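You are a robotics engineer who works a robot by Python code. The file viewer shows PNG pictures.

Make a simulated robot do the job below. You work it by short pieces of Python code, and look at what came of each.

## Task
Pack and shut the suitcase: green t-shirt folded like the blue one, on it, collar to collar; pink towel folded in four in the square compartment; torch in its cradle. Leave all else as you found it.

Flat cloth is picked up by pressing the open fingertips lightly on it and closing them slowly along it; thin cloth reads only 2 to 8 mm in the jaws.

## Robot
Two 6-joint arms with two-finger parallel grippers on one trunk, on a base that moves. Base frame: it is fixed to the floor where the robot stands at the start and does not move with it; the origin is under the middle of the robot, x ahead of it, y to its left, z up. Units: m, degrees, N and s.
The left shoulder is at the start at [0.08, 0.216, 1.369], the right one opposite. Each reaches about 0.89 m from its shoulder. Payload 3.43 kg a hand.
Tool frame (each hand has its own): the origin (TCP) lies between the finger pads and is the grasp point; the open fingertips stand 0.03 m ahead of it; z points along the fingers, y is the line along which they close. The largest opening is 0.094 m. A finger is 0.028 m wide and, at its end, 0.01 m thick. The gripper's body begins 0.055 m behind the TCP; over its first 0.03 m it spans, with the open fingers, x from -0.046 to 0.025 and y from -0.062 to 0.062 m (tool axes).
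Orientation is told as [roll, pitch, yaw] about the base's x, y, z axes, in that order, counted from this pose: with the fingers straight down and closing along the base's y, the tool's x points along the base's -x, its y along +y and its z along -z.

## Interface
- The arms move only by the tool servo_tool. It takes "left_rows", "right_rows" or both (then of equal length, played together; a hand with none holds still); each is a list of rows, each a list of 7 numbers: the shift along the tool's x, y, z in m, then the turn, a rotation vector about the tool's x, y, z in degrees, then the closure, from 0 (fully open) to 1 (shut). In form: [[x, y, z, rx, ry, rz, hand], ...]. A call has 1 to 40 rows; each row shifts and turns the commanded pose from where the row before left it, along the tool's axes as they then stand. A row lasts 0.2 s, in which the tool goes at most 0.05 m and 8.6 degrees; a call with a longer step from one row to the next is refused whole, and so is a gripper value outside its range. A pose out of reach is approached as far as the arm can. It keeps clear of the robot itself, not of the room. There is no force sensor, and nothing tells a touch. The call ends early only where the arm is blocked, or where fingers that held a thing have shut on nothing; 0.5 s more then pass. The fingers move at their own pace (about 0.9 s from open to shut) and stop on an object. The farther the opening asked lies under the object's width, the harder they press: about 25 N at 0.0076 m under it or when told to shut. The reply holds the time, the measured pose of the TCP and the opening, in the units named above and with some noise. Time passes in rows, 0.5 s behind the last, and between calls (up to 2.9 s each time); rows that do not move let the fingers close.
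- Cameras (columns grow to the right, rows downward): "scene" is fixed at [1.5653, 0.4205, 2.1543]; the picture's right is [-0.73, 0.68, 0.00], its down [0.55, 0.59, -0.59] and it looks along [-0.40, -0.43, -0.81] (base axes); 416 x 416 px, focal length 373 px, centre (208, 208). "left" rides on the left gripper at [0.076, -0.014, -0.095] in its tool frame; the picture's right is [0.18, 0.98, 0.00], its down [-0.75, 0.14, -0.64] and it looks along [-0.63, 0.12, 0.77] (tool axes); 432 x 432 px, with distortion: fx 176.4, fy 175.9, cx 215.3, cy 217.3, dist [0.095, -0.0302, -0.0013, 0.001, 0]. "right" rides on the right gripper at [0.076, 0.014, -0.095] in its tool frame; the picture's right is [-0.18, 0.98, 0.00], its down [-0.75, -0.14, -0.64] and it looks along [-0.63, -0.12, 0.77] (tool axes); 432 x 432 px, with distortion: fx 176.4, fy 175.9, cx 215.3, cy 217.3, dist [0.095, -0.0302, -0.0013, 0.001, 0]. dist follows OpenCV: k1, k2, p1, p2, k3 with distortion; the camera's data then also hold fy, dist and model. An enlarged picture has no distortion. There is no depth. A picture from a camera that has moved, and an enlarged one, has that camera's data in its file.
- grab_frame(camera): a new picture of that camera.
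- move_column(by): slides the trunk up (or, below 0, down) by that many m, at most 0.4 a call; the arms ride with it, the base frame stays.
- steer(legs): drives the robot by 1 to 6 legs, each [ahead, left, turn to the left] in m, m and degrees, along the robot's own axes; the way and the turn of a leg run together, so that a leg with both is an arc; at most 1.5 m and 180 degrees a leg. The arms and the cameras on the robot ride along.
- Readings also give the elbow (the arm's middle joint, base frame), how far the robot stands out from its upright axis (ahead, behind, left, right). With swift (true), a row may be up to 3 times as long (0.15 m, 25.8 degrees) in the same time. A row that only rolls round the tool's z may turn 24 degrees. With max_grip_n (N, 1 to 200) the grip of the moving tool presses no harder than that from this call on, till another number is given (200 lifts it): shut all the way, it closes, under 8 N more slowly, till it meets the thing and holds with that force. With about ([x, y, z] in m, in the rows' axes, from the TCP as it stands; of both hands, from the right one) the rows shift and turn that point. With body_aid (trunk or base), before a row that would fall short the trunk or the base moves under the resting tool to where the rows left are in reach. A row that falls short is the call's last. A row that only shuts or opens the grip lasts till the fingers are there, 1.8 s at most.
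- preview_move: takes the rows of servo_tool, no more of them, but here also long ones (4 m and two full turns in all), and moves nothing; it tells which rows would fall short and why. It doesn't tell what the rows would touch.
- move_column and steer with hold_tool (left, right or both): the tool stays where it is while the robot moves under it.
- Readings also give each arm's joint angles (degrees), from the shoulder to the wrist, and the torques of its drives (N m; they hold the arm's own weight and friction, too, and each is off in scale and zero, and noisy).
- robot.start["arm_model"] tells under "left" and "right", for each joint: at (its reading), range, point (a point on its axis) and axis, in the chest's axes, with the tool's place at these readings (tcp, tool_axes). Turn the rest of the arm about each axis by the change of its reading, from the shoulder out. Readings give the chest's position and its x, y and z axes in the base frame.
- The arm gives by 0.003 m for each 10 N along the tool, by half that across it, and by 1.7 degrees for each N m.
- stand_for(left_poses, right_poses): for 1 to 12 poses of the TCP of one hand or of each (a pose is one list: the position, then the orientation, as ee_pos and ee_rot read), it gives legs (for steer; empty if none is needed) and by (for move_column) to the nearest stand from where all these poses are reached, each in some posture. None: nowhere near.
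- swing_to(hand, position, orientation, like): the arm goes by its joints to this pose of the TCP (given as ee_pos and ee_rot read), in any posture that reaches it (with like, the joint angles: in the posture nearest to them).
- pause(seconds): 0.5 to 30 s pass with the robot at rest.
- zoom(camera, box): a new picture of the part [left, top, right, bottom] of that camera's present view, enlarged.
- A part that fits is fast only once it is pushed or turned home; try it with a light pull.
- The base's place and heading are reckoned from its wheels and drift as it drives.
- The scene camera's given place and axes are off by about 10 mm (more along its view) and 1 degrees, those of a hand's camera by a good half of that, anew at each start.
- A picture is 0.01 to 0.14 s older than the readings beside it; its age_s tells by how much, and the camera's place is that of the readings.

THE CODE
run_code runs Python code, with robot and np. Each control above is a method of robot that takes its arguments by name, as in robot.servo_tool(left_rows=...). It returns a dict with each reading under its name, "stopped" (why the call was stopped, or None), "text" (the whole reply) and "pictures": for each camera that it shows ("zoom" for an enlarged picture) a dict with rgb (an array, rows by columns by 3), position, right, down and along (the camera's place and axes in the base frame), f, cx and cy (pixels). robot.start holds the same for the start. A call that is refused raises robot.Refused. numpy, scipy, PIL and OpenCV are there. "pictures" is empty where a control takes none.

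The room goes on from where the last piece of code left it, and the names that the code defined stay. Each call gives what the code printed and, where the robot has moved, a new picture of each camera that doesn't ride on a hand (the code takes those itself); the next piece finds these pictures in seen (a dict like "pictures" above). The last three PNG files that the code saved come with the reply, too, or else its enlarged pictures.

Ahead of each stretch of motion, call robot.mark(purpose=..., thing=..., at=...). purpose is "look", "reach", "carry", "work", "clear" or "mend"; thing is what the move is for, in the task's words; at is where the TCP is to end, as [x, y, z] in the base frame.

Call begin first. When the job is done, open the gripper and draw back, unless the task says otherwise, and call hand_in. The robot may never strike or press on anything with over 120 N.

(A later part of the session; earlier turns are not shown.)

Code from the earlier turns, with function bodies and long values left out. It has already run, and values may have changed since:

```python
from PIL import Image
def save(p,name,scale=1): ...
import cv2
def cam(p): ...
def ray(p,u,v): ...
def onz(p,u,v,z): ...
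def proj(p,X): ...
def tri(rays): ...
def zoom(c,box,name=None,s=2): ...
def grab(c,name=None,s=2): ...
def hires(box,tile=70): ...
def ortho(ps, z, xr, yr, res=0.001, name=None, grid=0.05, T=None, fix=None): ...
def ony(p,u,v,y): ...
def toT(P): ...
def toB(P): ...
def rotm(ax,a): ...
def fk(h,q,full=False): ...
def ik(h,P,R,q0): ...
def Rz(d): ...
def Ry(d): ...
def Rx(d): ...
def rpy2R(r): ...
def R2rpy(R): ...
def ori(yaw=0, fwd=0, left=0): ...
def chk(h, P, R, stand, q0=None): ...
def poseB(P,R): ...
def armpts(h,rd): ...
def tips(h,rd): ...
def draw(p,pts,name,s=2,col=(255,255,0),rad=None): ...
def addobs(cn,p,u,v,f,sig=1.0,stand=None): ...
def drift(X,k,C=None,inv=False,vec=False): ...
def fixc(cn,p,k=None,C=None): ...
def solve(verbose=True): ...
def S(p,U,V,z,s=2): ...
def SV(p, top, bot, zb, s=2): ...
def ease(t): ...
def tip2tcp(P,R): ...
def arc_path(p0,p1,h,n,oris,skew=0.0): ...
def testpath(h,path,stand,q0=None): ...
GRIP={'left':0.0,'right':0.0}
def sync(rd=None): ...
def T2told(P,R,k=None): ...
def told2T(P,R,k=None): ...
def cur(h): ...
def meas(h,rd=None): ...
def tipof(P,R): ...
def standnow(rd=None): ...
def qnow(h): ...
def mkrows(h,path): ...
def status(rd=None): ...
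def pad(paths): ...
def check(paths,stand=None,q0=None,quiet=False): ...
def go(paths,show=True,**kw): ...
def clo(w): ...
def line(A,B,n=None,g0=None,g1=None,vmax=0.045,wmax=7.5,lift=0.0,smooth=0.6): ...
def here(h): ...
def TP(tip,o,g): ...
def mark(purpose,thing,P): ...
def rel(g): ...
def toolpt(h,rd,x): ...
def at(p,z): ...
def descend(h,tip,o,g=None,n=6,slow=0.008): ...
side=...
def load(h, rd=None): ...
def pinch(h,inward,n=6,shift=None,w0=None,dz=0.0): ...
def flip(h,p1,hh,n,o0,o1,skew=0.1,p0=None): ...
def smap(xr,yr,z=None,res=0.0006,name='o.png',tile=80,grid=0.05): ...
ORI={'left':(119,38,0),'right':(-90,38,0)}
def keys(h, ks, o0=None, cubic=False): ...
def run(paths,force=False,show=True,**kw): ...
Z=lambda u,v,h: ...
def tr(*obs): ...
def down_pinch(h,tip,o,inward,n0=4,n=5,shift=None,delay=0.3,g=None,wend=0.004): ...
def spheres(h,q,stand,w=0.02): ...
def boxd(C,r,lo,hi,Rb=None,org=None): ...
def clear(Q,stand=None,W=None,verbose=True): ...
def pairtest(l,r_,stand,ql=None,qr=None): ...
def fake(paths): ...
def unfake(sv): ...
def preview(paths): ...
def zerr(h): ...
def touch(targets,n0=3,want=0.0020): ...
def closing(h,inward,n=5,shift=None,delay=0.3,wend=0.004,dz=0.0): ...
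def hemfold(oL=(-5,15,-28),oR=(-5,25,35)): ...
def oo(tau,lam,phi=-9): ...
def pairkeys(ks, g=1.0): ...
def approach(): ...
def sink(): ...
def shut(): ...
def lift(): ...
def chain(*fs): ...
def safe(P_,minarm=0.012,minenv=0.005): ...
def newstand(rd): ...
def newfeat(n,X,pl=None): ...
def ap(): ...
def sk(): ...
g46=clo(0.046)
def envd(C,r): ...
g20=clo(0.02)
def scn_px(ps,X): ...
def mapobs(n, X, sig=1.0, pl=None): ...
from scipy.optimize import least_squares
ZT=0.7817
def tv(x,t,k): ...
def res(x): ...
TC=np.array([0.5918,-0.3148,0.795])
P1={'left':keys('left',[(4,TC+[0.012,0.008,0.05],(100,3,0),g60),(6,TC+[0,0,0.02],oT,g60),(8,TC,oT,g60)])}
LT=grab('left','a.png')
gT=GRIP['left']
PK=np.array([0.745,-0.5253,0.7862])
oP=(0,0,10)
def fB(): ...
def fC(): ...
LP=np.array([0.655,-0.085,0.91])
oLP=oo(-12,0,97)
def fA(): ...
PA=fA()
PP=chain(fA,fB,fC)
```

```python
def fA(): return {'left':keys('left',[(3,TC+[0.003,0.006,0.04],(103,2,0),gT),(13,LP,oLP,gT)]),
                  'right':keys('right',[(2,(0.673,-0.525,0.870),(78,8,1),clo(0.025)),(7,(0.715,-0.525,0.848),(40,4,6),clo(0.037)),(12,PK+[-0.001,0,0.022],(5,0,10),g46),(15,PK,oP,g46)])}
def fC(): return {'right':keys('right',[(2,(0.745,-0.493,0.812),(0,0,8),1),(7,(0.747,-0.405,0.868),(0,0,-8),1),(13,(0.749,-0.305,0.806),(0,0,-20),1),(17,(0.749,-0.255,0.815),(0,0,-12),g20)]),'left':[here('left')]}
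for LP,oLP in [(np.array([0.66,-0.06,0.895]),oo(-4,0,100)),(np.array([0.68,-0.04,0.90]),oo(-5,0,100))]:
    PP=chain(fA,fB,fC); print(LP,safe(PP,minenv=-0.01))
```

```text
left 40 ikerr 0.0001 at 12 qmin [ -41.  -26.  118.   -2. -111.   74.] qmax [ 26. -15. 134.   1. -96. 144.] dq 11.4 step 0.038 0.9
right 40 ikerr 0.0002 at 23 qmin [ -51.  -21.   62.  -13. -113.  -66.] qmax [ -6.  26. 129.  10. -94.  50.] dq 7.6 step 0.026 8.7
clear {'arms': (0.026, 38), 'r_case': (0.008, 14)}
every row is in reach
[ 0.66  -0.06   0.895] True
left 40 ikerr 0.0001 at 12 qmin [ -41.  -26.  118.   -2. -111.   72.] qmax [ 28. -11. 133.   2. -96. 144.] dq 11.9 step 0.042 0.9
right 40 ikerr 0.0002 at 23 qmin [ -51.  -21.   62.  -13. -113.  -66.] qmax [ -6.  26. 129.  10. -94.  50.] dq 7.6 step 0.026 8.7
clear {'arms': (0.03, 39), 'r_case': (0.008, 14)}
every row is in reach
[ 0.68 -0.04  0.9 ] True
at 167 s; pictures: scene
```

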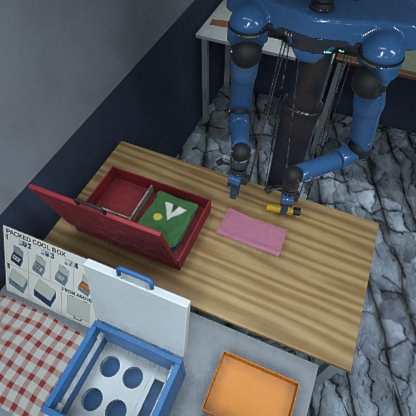

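```python
LP,oLP=np.array([0.66,-0.06,0.895]),oo(-4,0,100)
def fA(): return {'left':keys('left',[(3,TC+[0.003,0.006,0.04],(103,2,0),gT),(13,LP,oLP,gT)]),
                  'right':keys('right',[(2,(0.673,-0.525,0.870),(78,8,1),clo(0.025)),(7,(0.715,-0.525,0.848),(41,4,6),clo(0.037)),(12,PK+[-0.001,0,0.022],(6,0,10),g46),(15,PK,oP,g46)])}
PA=fA()
if safe(PA,minenv=-0.01):
    mark('reach','pink towel',PK+[0,0,0.03])
    rd=run(PA,show=False); status(); print(load('right'))
    R1=grab('right'); R1z=zoom('right',[130,110,300,280]); side([R1,R1z],'a.png')
    zoom('scene',[195,185,295,285],'b.png')
```

```text
left 15 ikerr 0.0001 at 12 qmin [ -41.  -26.  118.   -2. -111.   74.] qmax [ 26. -15. 134.   1. -96. 144.] dq 11.4 step 0.038 0.9
right 15 ikerr 0.0001 at 12 qmin [ -20.  -21.  101.   -3. -101.  -66.] qmax [ -6.  -6. 129.  10. -94.   7.] dq 7.3 step 0.011 8.5
clear {'r_case': (0.008, 14)}
every row is in reach
STOPPED clock: 168.3
left_ee_pos: [0.6634, 0.0035, 0.8885]
left_ee_rot: [-2.7, 0.7, 126.4]
left_gripper_width: 0.0234
left_joint angles: [-27.0, -25.6, 0.0, 130.4, -1.2, -102.3, 128.9]
left_joint torques: [-1.54, 1.97, 0.19, 6.9, -0.17, 0.01, -0.13]
left_elbow: [0.338, 0.015, 1.048]
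right_ee_pos: [0.8601, -0.2035, 0.8846]
right_ee_rot: [-0.8, -6.4, 74.4]
right_gripper_width: 0.0324
right_joint angles: [-12.6, -13.4, 0.0, 120.6, 3.3, -101.6, -36.6]
right_joint torques: [0.27, 4.6, 1.1, 6.89, -0.11, 0.12, -0.22]
right_elbow: [0.599, -0.413, 1.03]
left joints allow a turn about the tool's z of: [300.0, -40.0]
right joints allow a turn about the tool's z of: [200.0, -130.0]
trunk travel left (down, up): [-0.722, 0.118]
robot x, y, heading: [0.475, -0.2242, 24.0]
stands out: [0.4, 0.4, 0.36, 0.37]
chest position: [0.4767, -0.2206, 1.3907]
chest axes: [[0.9118, 0.4106, -0.0001], [-0.4106, 0.9118, 0.0], [0.0001, 0.0, 1.0]]
stopped in row 6 (left hand): the held thing left the tool; the commanded pose is now the measured one
left tip [ 0.6093 -0.258   0.8585] err mm [0. 0. 0.] deg [0. 0. 0.] w 0.0234 q [ -27.  -26.  130.   -1. -102.  129.] tq [-1.54  1.97  6.9  -0.17  0.01 -0.13]
right tip [ 0.7047 -0.5251  0.8548] err mm [0. 0. 0.] deg [0. 0. 0.] w 0.0324 q [ -13.  -13.  121.    3. -102.  -37.] tq [ 0.27  4.6   6.89 -0.11  0.12 -0.22]
stand [ 0.346 -0.386  0.004  1.391] clock 168.3 stopped stopped in row 6 (left hand): the held thing left the tool; the commanded pose is now the measured one
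(np.float64(1.7), np.float64(1.6))
at 169 s; pictures: scene, a.png, b.png
```

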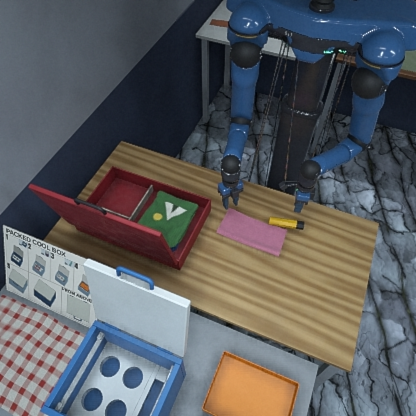

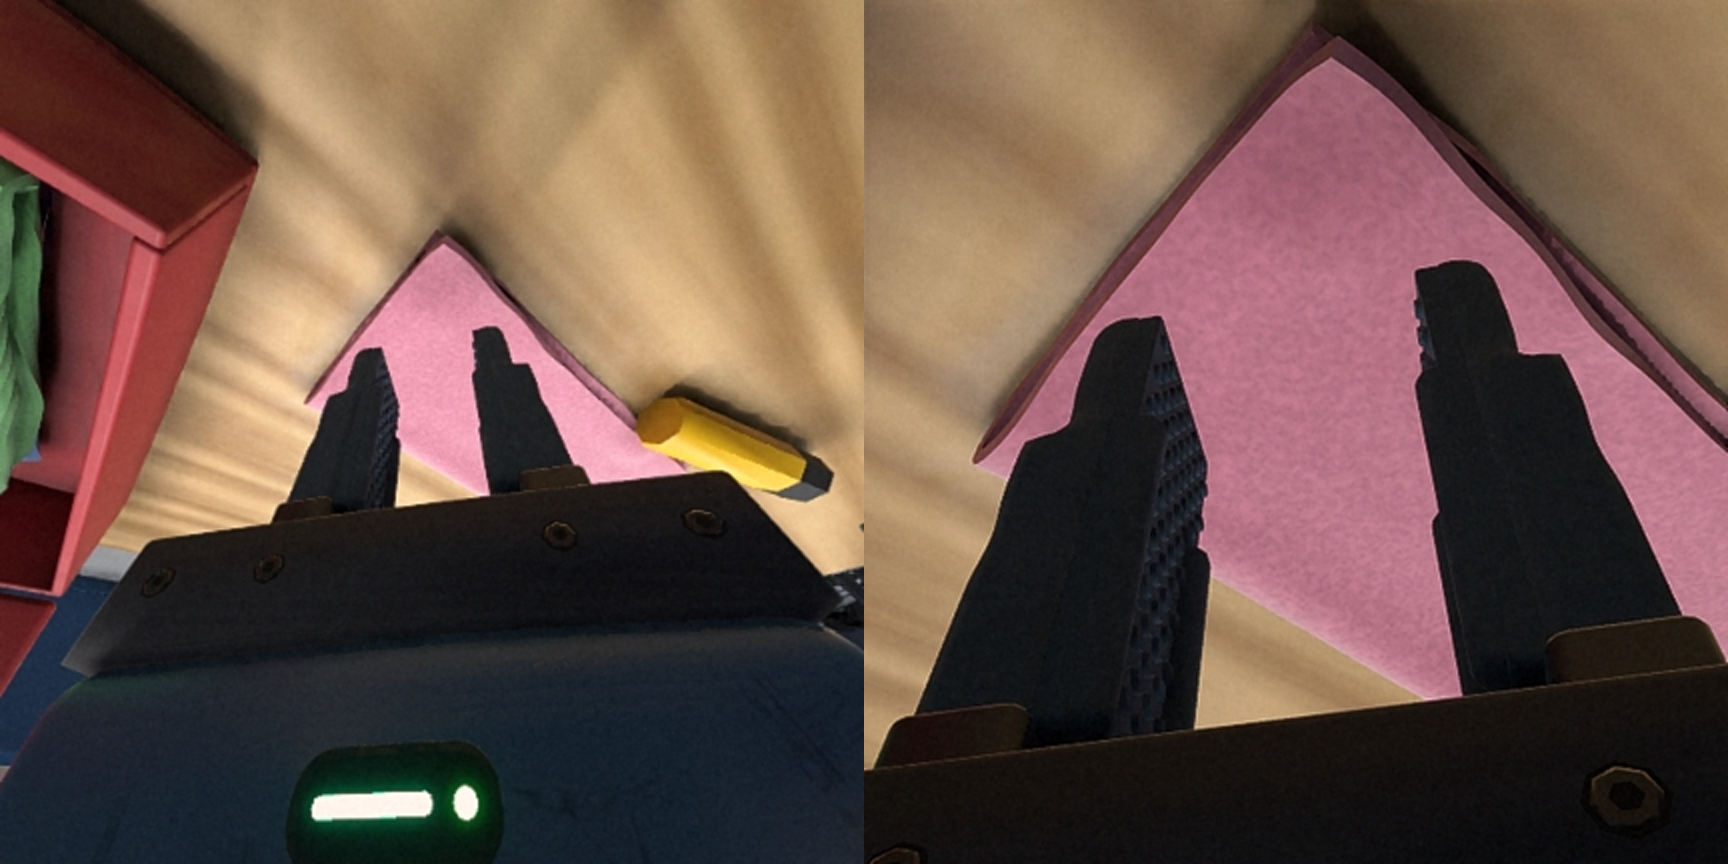

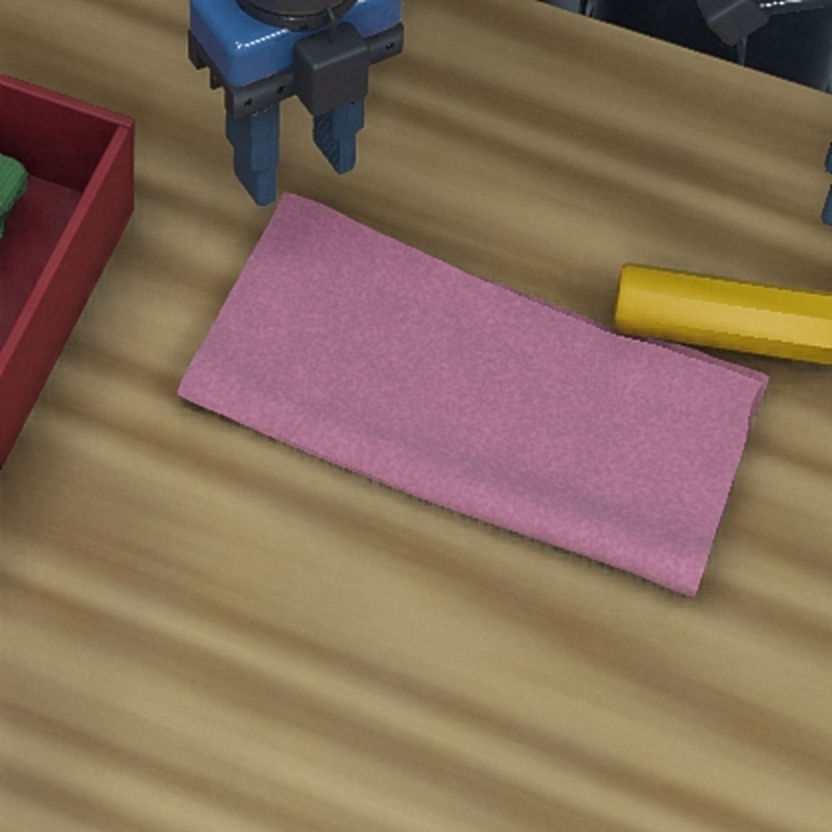

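```python
ORI['right']=(50.5,5,5); ORI['left']=(102.6,2.5,0.6)
import linecache
srcs={k:''.join(v[2]) for k,v in linecache.cache.items() if len(v)==4 and k.startswith('<')}
print(len(srcs), [ (k,[l for l in s.splitlines() if 'max_grip' in l]) for k,s in srcs.items() if 'max_grip' in s and 'linecache' not in s])
L2=grab('left','l.png')
raw,ps=smap((0.58,0.86),(-0.57,-0.17),ZT+0.01,0.0004,'map.png',60,0.02)
TS=zoom('scene',[258,195,318,255],'b.png',2)
```

```text
0 []
at 169 s; pictures: l.png, map.png, b.png
```

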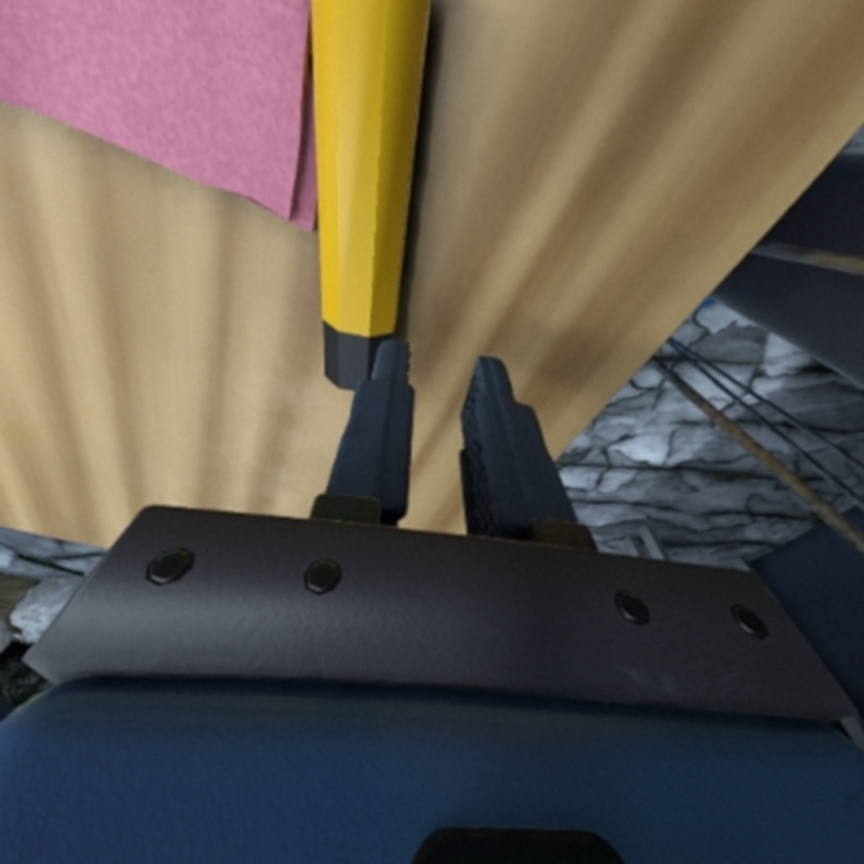

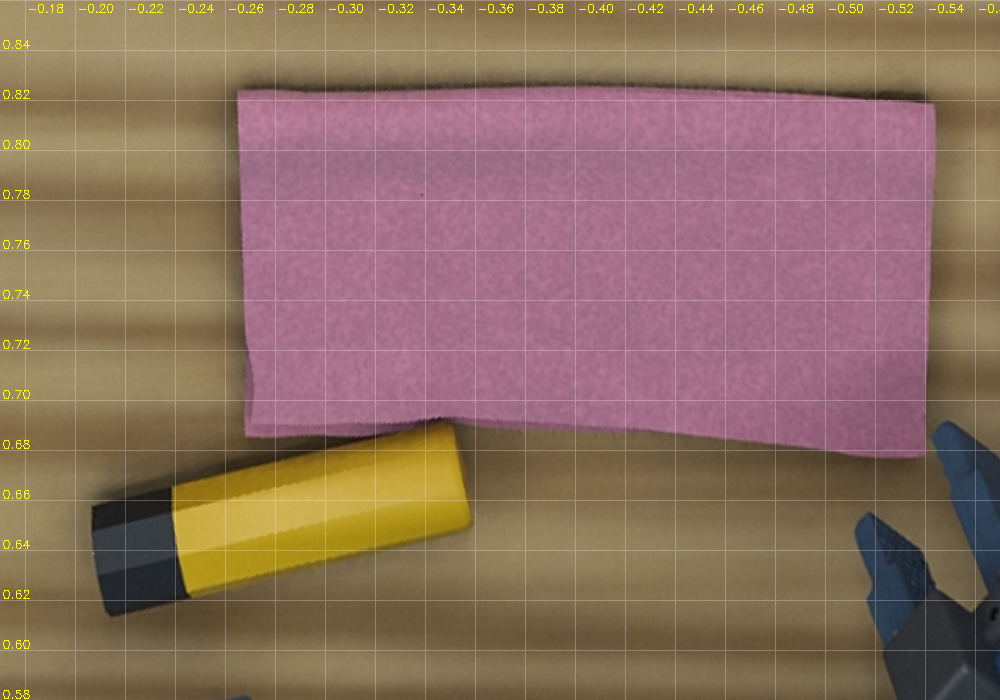

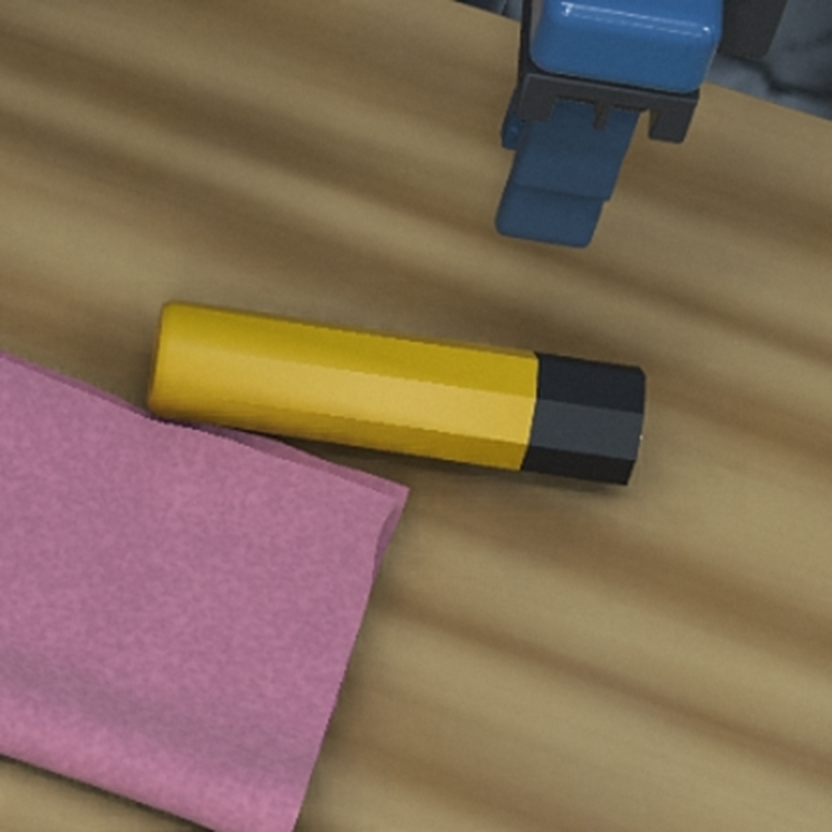

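```python
TZ1=zoom('left',[125,100,235,210]); TZ2=zoom('left',[125,0,235,110]); side([TZ1,TZ2],'a.png')
TZ3=zoom('right',[305,170,425,270+20],'c.png',2)
```

```text
at 169 s; pictures: a.png, c.png
```

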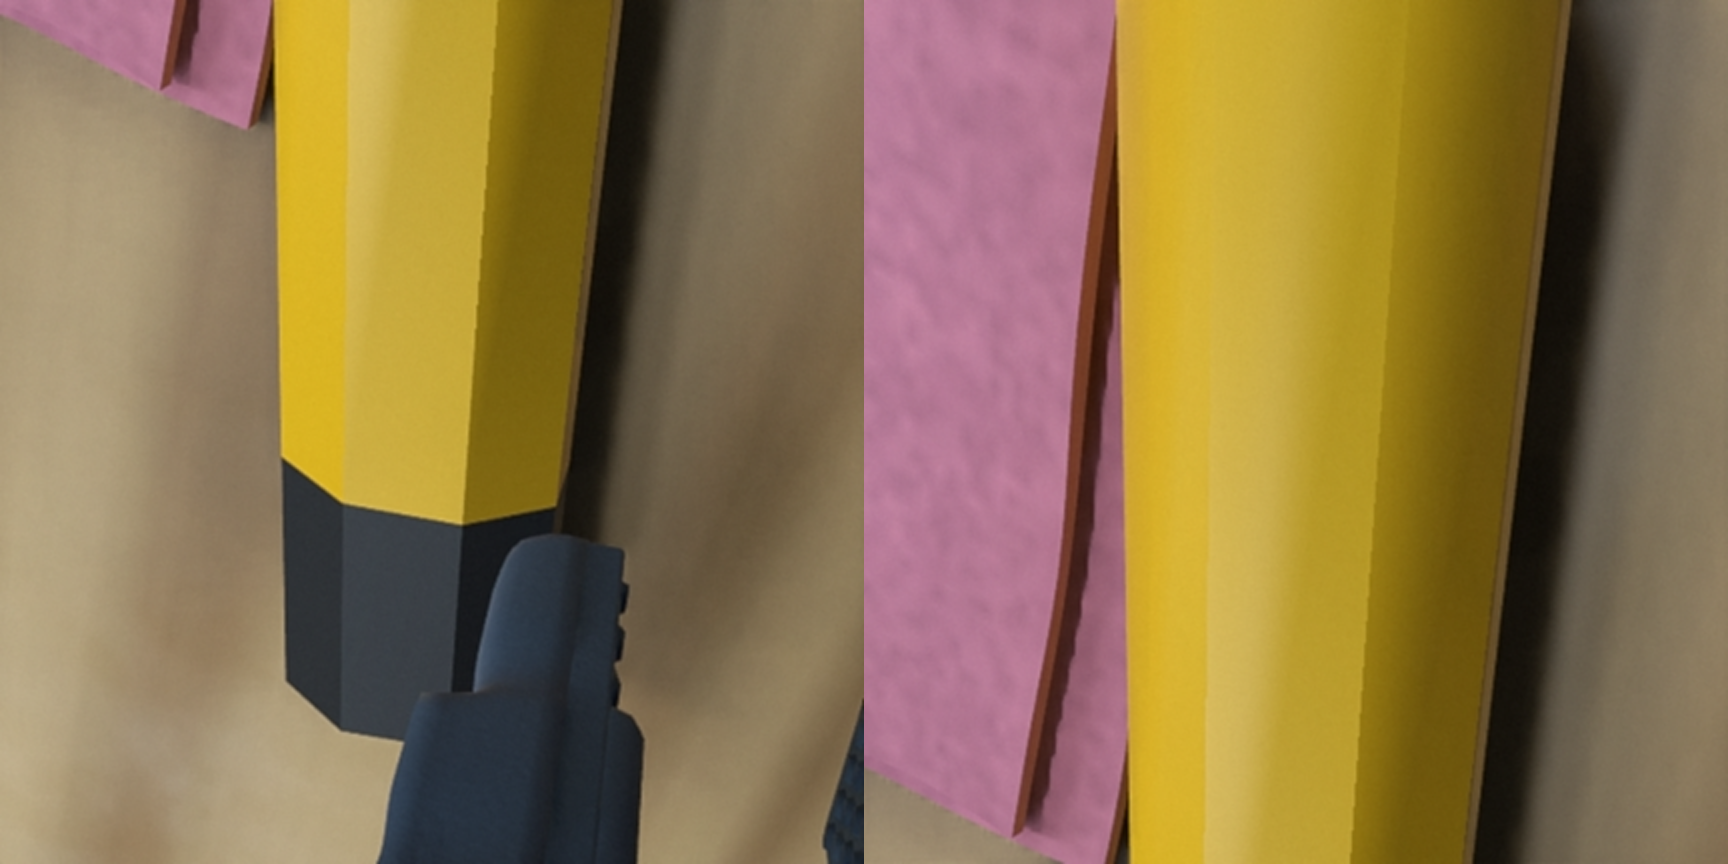

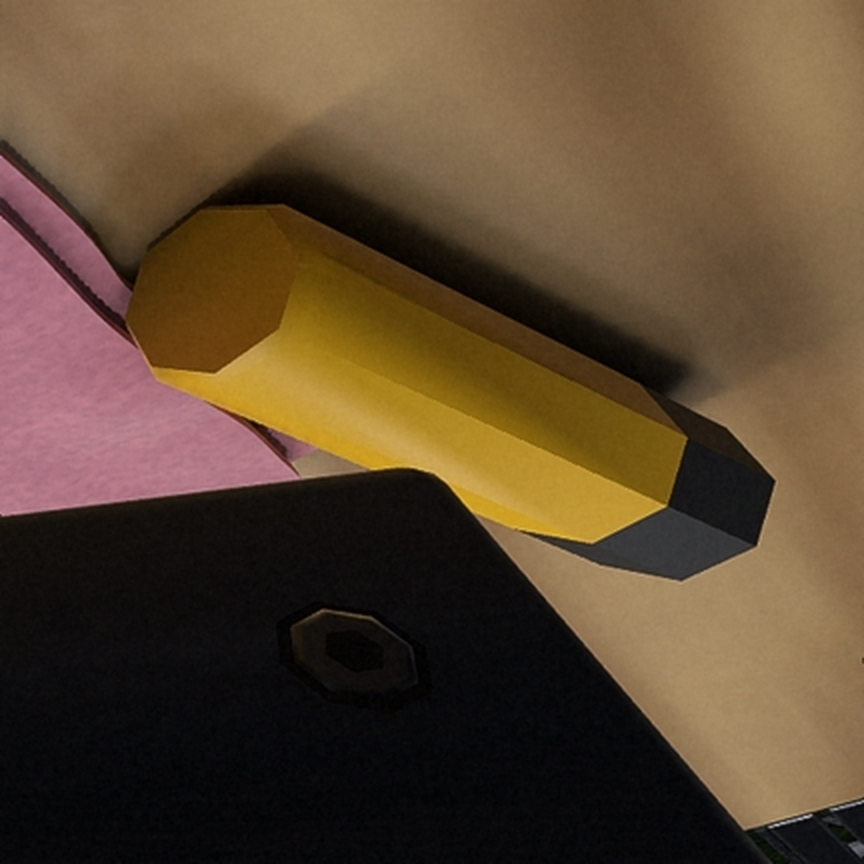

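```python
def res(x):
    r=[]; c=fixc('left',TZ1); Lh=x[3]/2
    for k,p in zip([1,2,3,4,5],[(282,457),(344,504),(464,524),(555,506),(569,465)]): r+=list(proj(c,toB(tv(x,Lh-x[5],k)))[0]*2-p)
    for k,p in zip([1,2],[(287,681),(342,730)]): r+=list(proj(c,toB(tv(x,Lh,k)))[0]*2-p)
    c=fixc('right',TZ3)
    for k,p in zip([5,4,3,2],[(640,383),(688,438),(667,506),(593,543)]): r+=list(proj(c,toB(tv(x,Lh-x[5],k)))[0]*2-p+x[8:10])
    for k,p in zip([5,4,3,2],[(727,428),(774,482),(755,546),(682,580)]): r+=list(proj(c,toB(tv(x,Lh,k)))[0]*2-p+x[8:10])
    for k,p in zip([5,4,3,2,1,0,7,6],[(275,206),(298,258),(280,328),(216,372),(152,367),(128,315),(148,251),(204,208)]): r+=list((proj(c,toB(tv(x,-Lh,k)))[0]*2-p+x[8:10])*0.5)
    c=fixc('scene',TS)
    for k,p in zip([1,2,3,4],[(628,484),(640,452),(643,411),(645,372)]): pass
    r+=list(proj(c,toB(tv(x,Lh,0)))[0]*2-(628,484)+x[6:8]); r+=list(proj(c,toB(tv(x,Lh-x[5],0)))[0]*2-(522,470)+x[6:8]); r+=list(proj(c,toB(tv(x,-Lh,0)))[0]*2-(148,412)+x[6:8])
    r+=list(x[6:10]*0.2)
    return np.array(r)
s=least_squares(res,[0.655,-0.28,13,0.15,0.018,0.03,0,0,0,0],x_scale=[.001,.001,1,.001,.001,.001,3,3,3,3]); TX=s.x; print(TX.round(4),s.fun.round(0))
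draw(fixc('right',TZ3),[toB(tv(TX,t,k)) for k in range(8) for t in (-TX[3]/2,TX[3]/2)],'c.png')
print(toT(onz(fixc('left',TZ1),249/2,128/2,ZT+0.005)),toT(onz(fixc('left',TZ1),161/2,90/2,ZT+0.011)))
```

```text
[ 0.6577 -0.2825 12.8492  0.1484  0.0172  0.0327  1.1063 -0.1987 10.0409 -9.7035] [ 3. -1.  1. -1. -2.  1. -1.  1. -1. -1.  1. -1. -0.  0.  1.  3. -1.  1. -0. -1.  1. -2.  0.  1.  0. -1.  0. -1.  0. -2. -1. -2.  6. -1.  3.  3.  0.  5. -2.  3. -4.  2. -4. -0. -1. -3.  0.  2. -0.
 -1.  0. -2.  0. -0.  2. -2.]
[ 0.68134269 -0.2676877   0.7867    ] [ 0.6902435  -0.26926703  0.7927    ]
at 169 s; pictures: c.png
```

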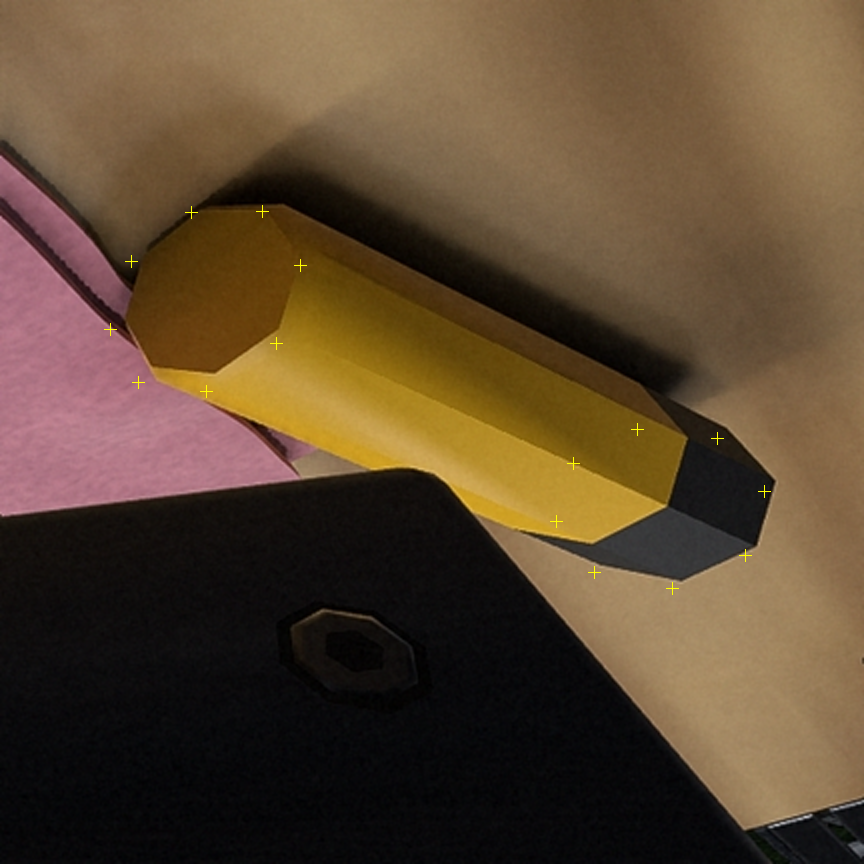

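```python
TX0=np.array([0.5916,-0.3143,13.55,0.147,0.0173,0.0327])
c=fixc('left',LT)
im=cv2.resize(np.asarray(LT['rgb']).astype(np.uint8),None,fx=5,fy=5,interpolation=cv2.INTER_CUBIC)
im0=im.copy()
for t in (-TX0[3]/2,0,TX0[3]/2-TX0[5],TX0[3]/2):
    for k in range(0,6):
        u,v=proj(c,toB(tv(TX0,t,k)))[0]*5; cv2.drawMarker(im,(int(u),int(v)),(255,0,0),cv2.MARKER_CROSS,10,1)
g=lambda a:(255*(a/255.)**0.7).astype(np.uint8)
Image.fromarray(np.concatenate([g(im0[200:1400,750:1550]),g(im[200:1400,750:1550])],1)).save('a.png')
```

```text
at 169 s; pictures: a.png
```

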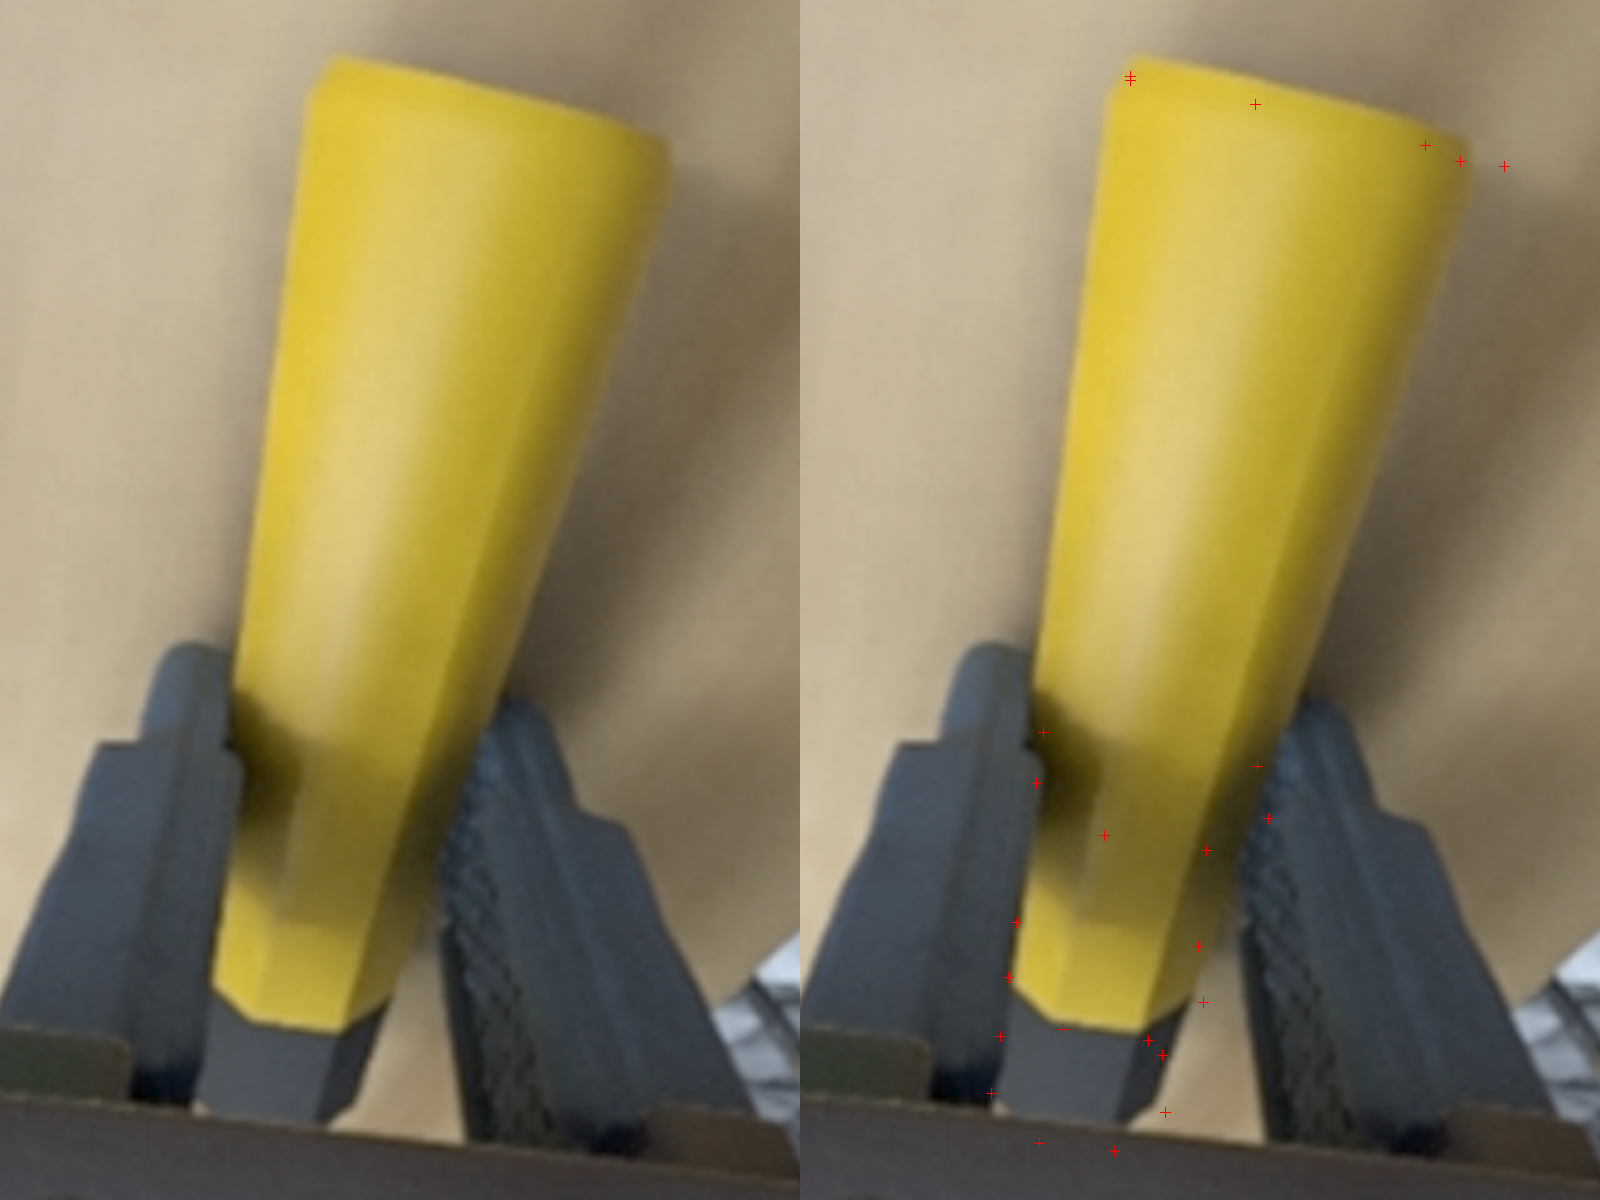

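```python
n_=np.array([np.cos(np.radians(12.85)),np.sin(np.radians(12.85)),0])
TC=np.array([0.6577,-0.2825,0.7867])+0.001*n_; oT=oo(-5,0,102.85); print(oT); g53=clo(0.053)
P1={'left':keys('left',[(4,TC-0.007*n_+[0,0.002,0.046],oT,g53),(6,TC-0.005*n_+[0,0,0.02],oT,g53),(8,TC-0.004*n_,oT,g53),(9,TC-0.003*n_,oT,clo(0.044)),(10,TC-0.001*n_,oT,clo(0.034)),(11,TC,oT,clo(0.02))])}
P1['left'].append((P1['left'][-1][0],P1['left'][-1][1],1.0))
for p in P1['left']: print(tipof(p[0],p[1]).round(3),round((1-p[2])*0.094,3))
if safe(P1,minenv=-0.01):
    mark('mend','torch',TC+[0,0,0.03])
    rd=run(P1,show=False,max_grip_n=200); status()
    LT2=grab('left'); LT2z=zoom('left',[140,130,300,290]); side([LT2,LT2z],'a.png')
    zoom('scene',[258,195,318,255],'b.png',2)
```

```text
(102.85, np.float64(4.874778227419802), np.float64(1.1119969574930746))
[ 0.616 -0.261  0.856] 0.031
[ 0.63  -0.269  0.85 ] 0.038
[ 0.644 -0.277  0.842] 0.046
[ 0.652 -0.282  0.833] 0.053
[ 0.653 -0.283  0.82 ] 0.053
[ 0.654 -0.283  0.807] 0.053
[ 0.654 -0.283  0.794] 0.053
[ 0.655 -0.283  0.787] 0.053
[ 0.656 -0.283  0.787] 0.044
[ 0.658 -0.282  0.787] 0.034
[ 0.659 -0.282  0.787] 0.02
[ 0.659 -0.282  0.787] 0.0
left 12 ikerr 0.0001 at 3 qmin [ -29.  -24.  112.   -3. -102.  129.] qmax [-27. -18. 129.  -2. -90. 132.] dq 3.1 step 0.018 0.8
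clear {'r_case': (0.056, 0)}
every row is in reach
left tip [ 0.6584 -0.2819  0.7869] err mm [-0.2  0.4  0.2] deg [-0.   0.1 -0.2] w 0.0354 q [-29. -18. 112.  -3. -91. 131.] tq [-0.9   4.38  7.21 -0.21  0.22 -0.26]
right tip [ 0.7047 -0.5249  0.8549] err mm [-0.   0.2  0.1] deg [-0.1 -0.1  0.1] w 0.0354 q [ -13.  -13.  121.    3. -102.  -37.] tq [ 0.38  4.38  7.22 -0.04  0.04 -0.24]
stand [ 0.345 -0.386  0.009  1.391] clock 171.2 stopped None
at 171 s; pictures: scene, a.png, b.png
```

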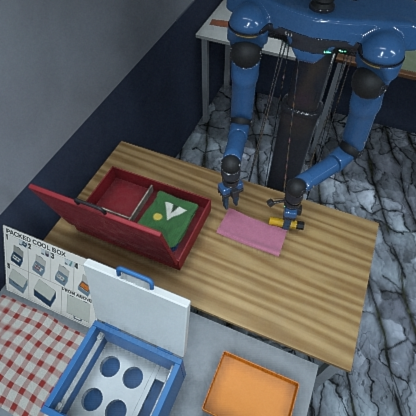

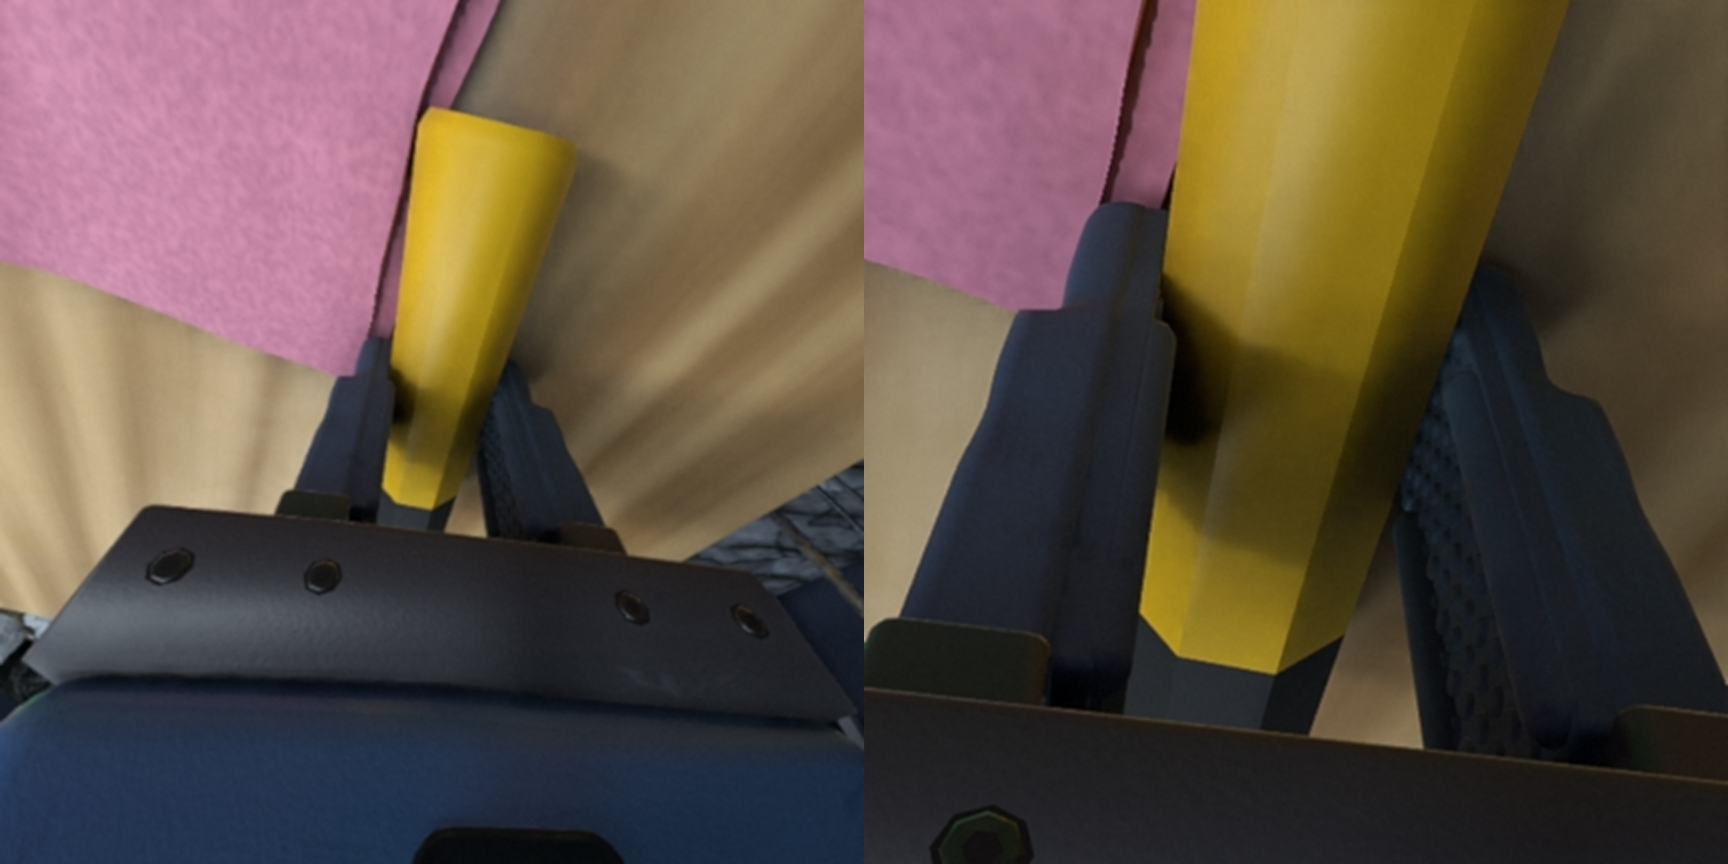

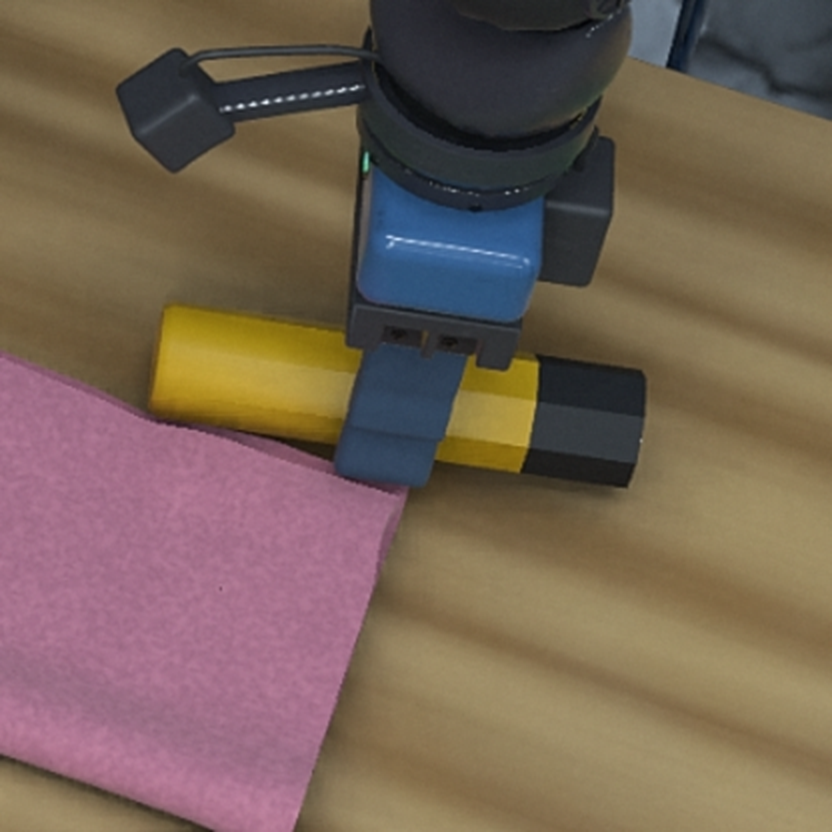

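```python
gT=1.0
LP,oLP=np.array([0.66,-0.065,0.82]),oo(-5,0,100)
def fA(): return {'left':keys('left',[(3,TC+[-0.005,0.004,0.018],oT,gT),(12,LP,oLP,gT)]),
                  'right':keys('right',[(2,(0.713,-0.525,0.849),(40,4,6),clo(0.04)),(7,PK+[-0.001,0,0.024],(6,0,10),g46),(11,PK,oP,g46)])}
PA=fA(); PP=chain(fA,fB,fC); safe(PP,minenv=-0.01)
if safe(PA,minenv=-0.01):
    mark('reach','pink towel',PK+[0,0,0.03])
    rd=run(PA,show=False); status(); print(load('right'))
    R1=grab('right'); R1z=zoom('right',[130,110,300,280]); side([R1,R1z],'a.png')
    LT3=grab('left'); LT3z=zoom('left',[140,130,300,290]); side([LT3,LT3z],'c.png')
    zoom('scene',[195,185,295,285],'b.png')
```

```text
left 37 ikerr 0.0001 at 11 qmin [-29. -23. 113.  -3. -95.  75.] qmax [ 25. -18. 121.   1. -91. 131.] dq 9.9 step 0.035 0.5
right 37 ikerr 0.0002 at 20 qmin [ -51.  -13.   62.  -13. -113.  -34.] qmax [ -6.  26. 120.  10. -94.  50.] dq 7.6 step 0.026 8.3
clear {'arms': (0.028, 36), 'r_case': (0.008, 10)}
every row is in reach
left 12 ikerr 0.0001 at 11 qmin [-29. -23. 113.  -3. -95.  75.] qmax [ 25. -18. 121.   1. -91. 131.] dq 9.9 step 0.035 0.5
right 12 ikerr 0.0001 at 6 qmin [ -12.  -13.  101.    4. -101.  -34.] qmax [ -6.  -6. 120.  10. -94.   7.] dq 7.1 step 0.012 8.3
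clear {'r_case': (0.008, 10)}
every row is in reach
left tip [ 0.6602 -0.0645  0.8198] err mm [ 0.2  0.4 -0.2] deg [ 0.2  0.  -0.1] w 0.0354 q [ 25. -19. 119.   1. -95.  75.] tq [-0.31  4.8   7.39 -0.04  0.14 -0.17]
right tip [ 0.7454 -0.5247  0.7862] err mm [ 0.4  0.6 -0. ] deg [0.1 0.  0.2] w 0.0471 q [ -6.  -6. 100.  10. -94.   7.] tq [ 0.42  6.43  7.18  0.15  0.01 -0.27]
stand [ 0.346 -0.385  0.009  1.391] clock 174.0 stopped None
(np.float64(3.4), np.float64(0.8))
at 174 s; pictures: scene, a.png, c.png, b.png
```

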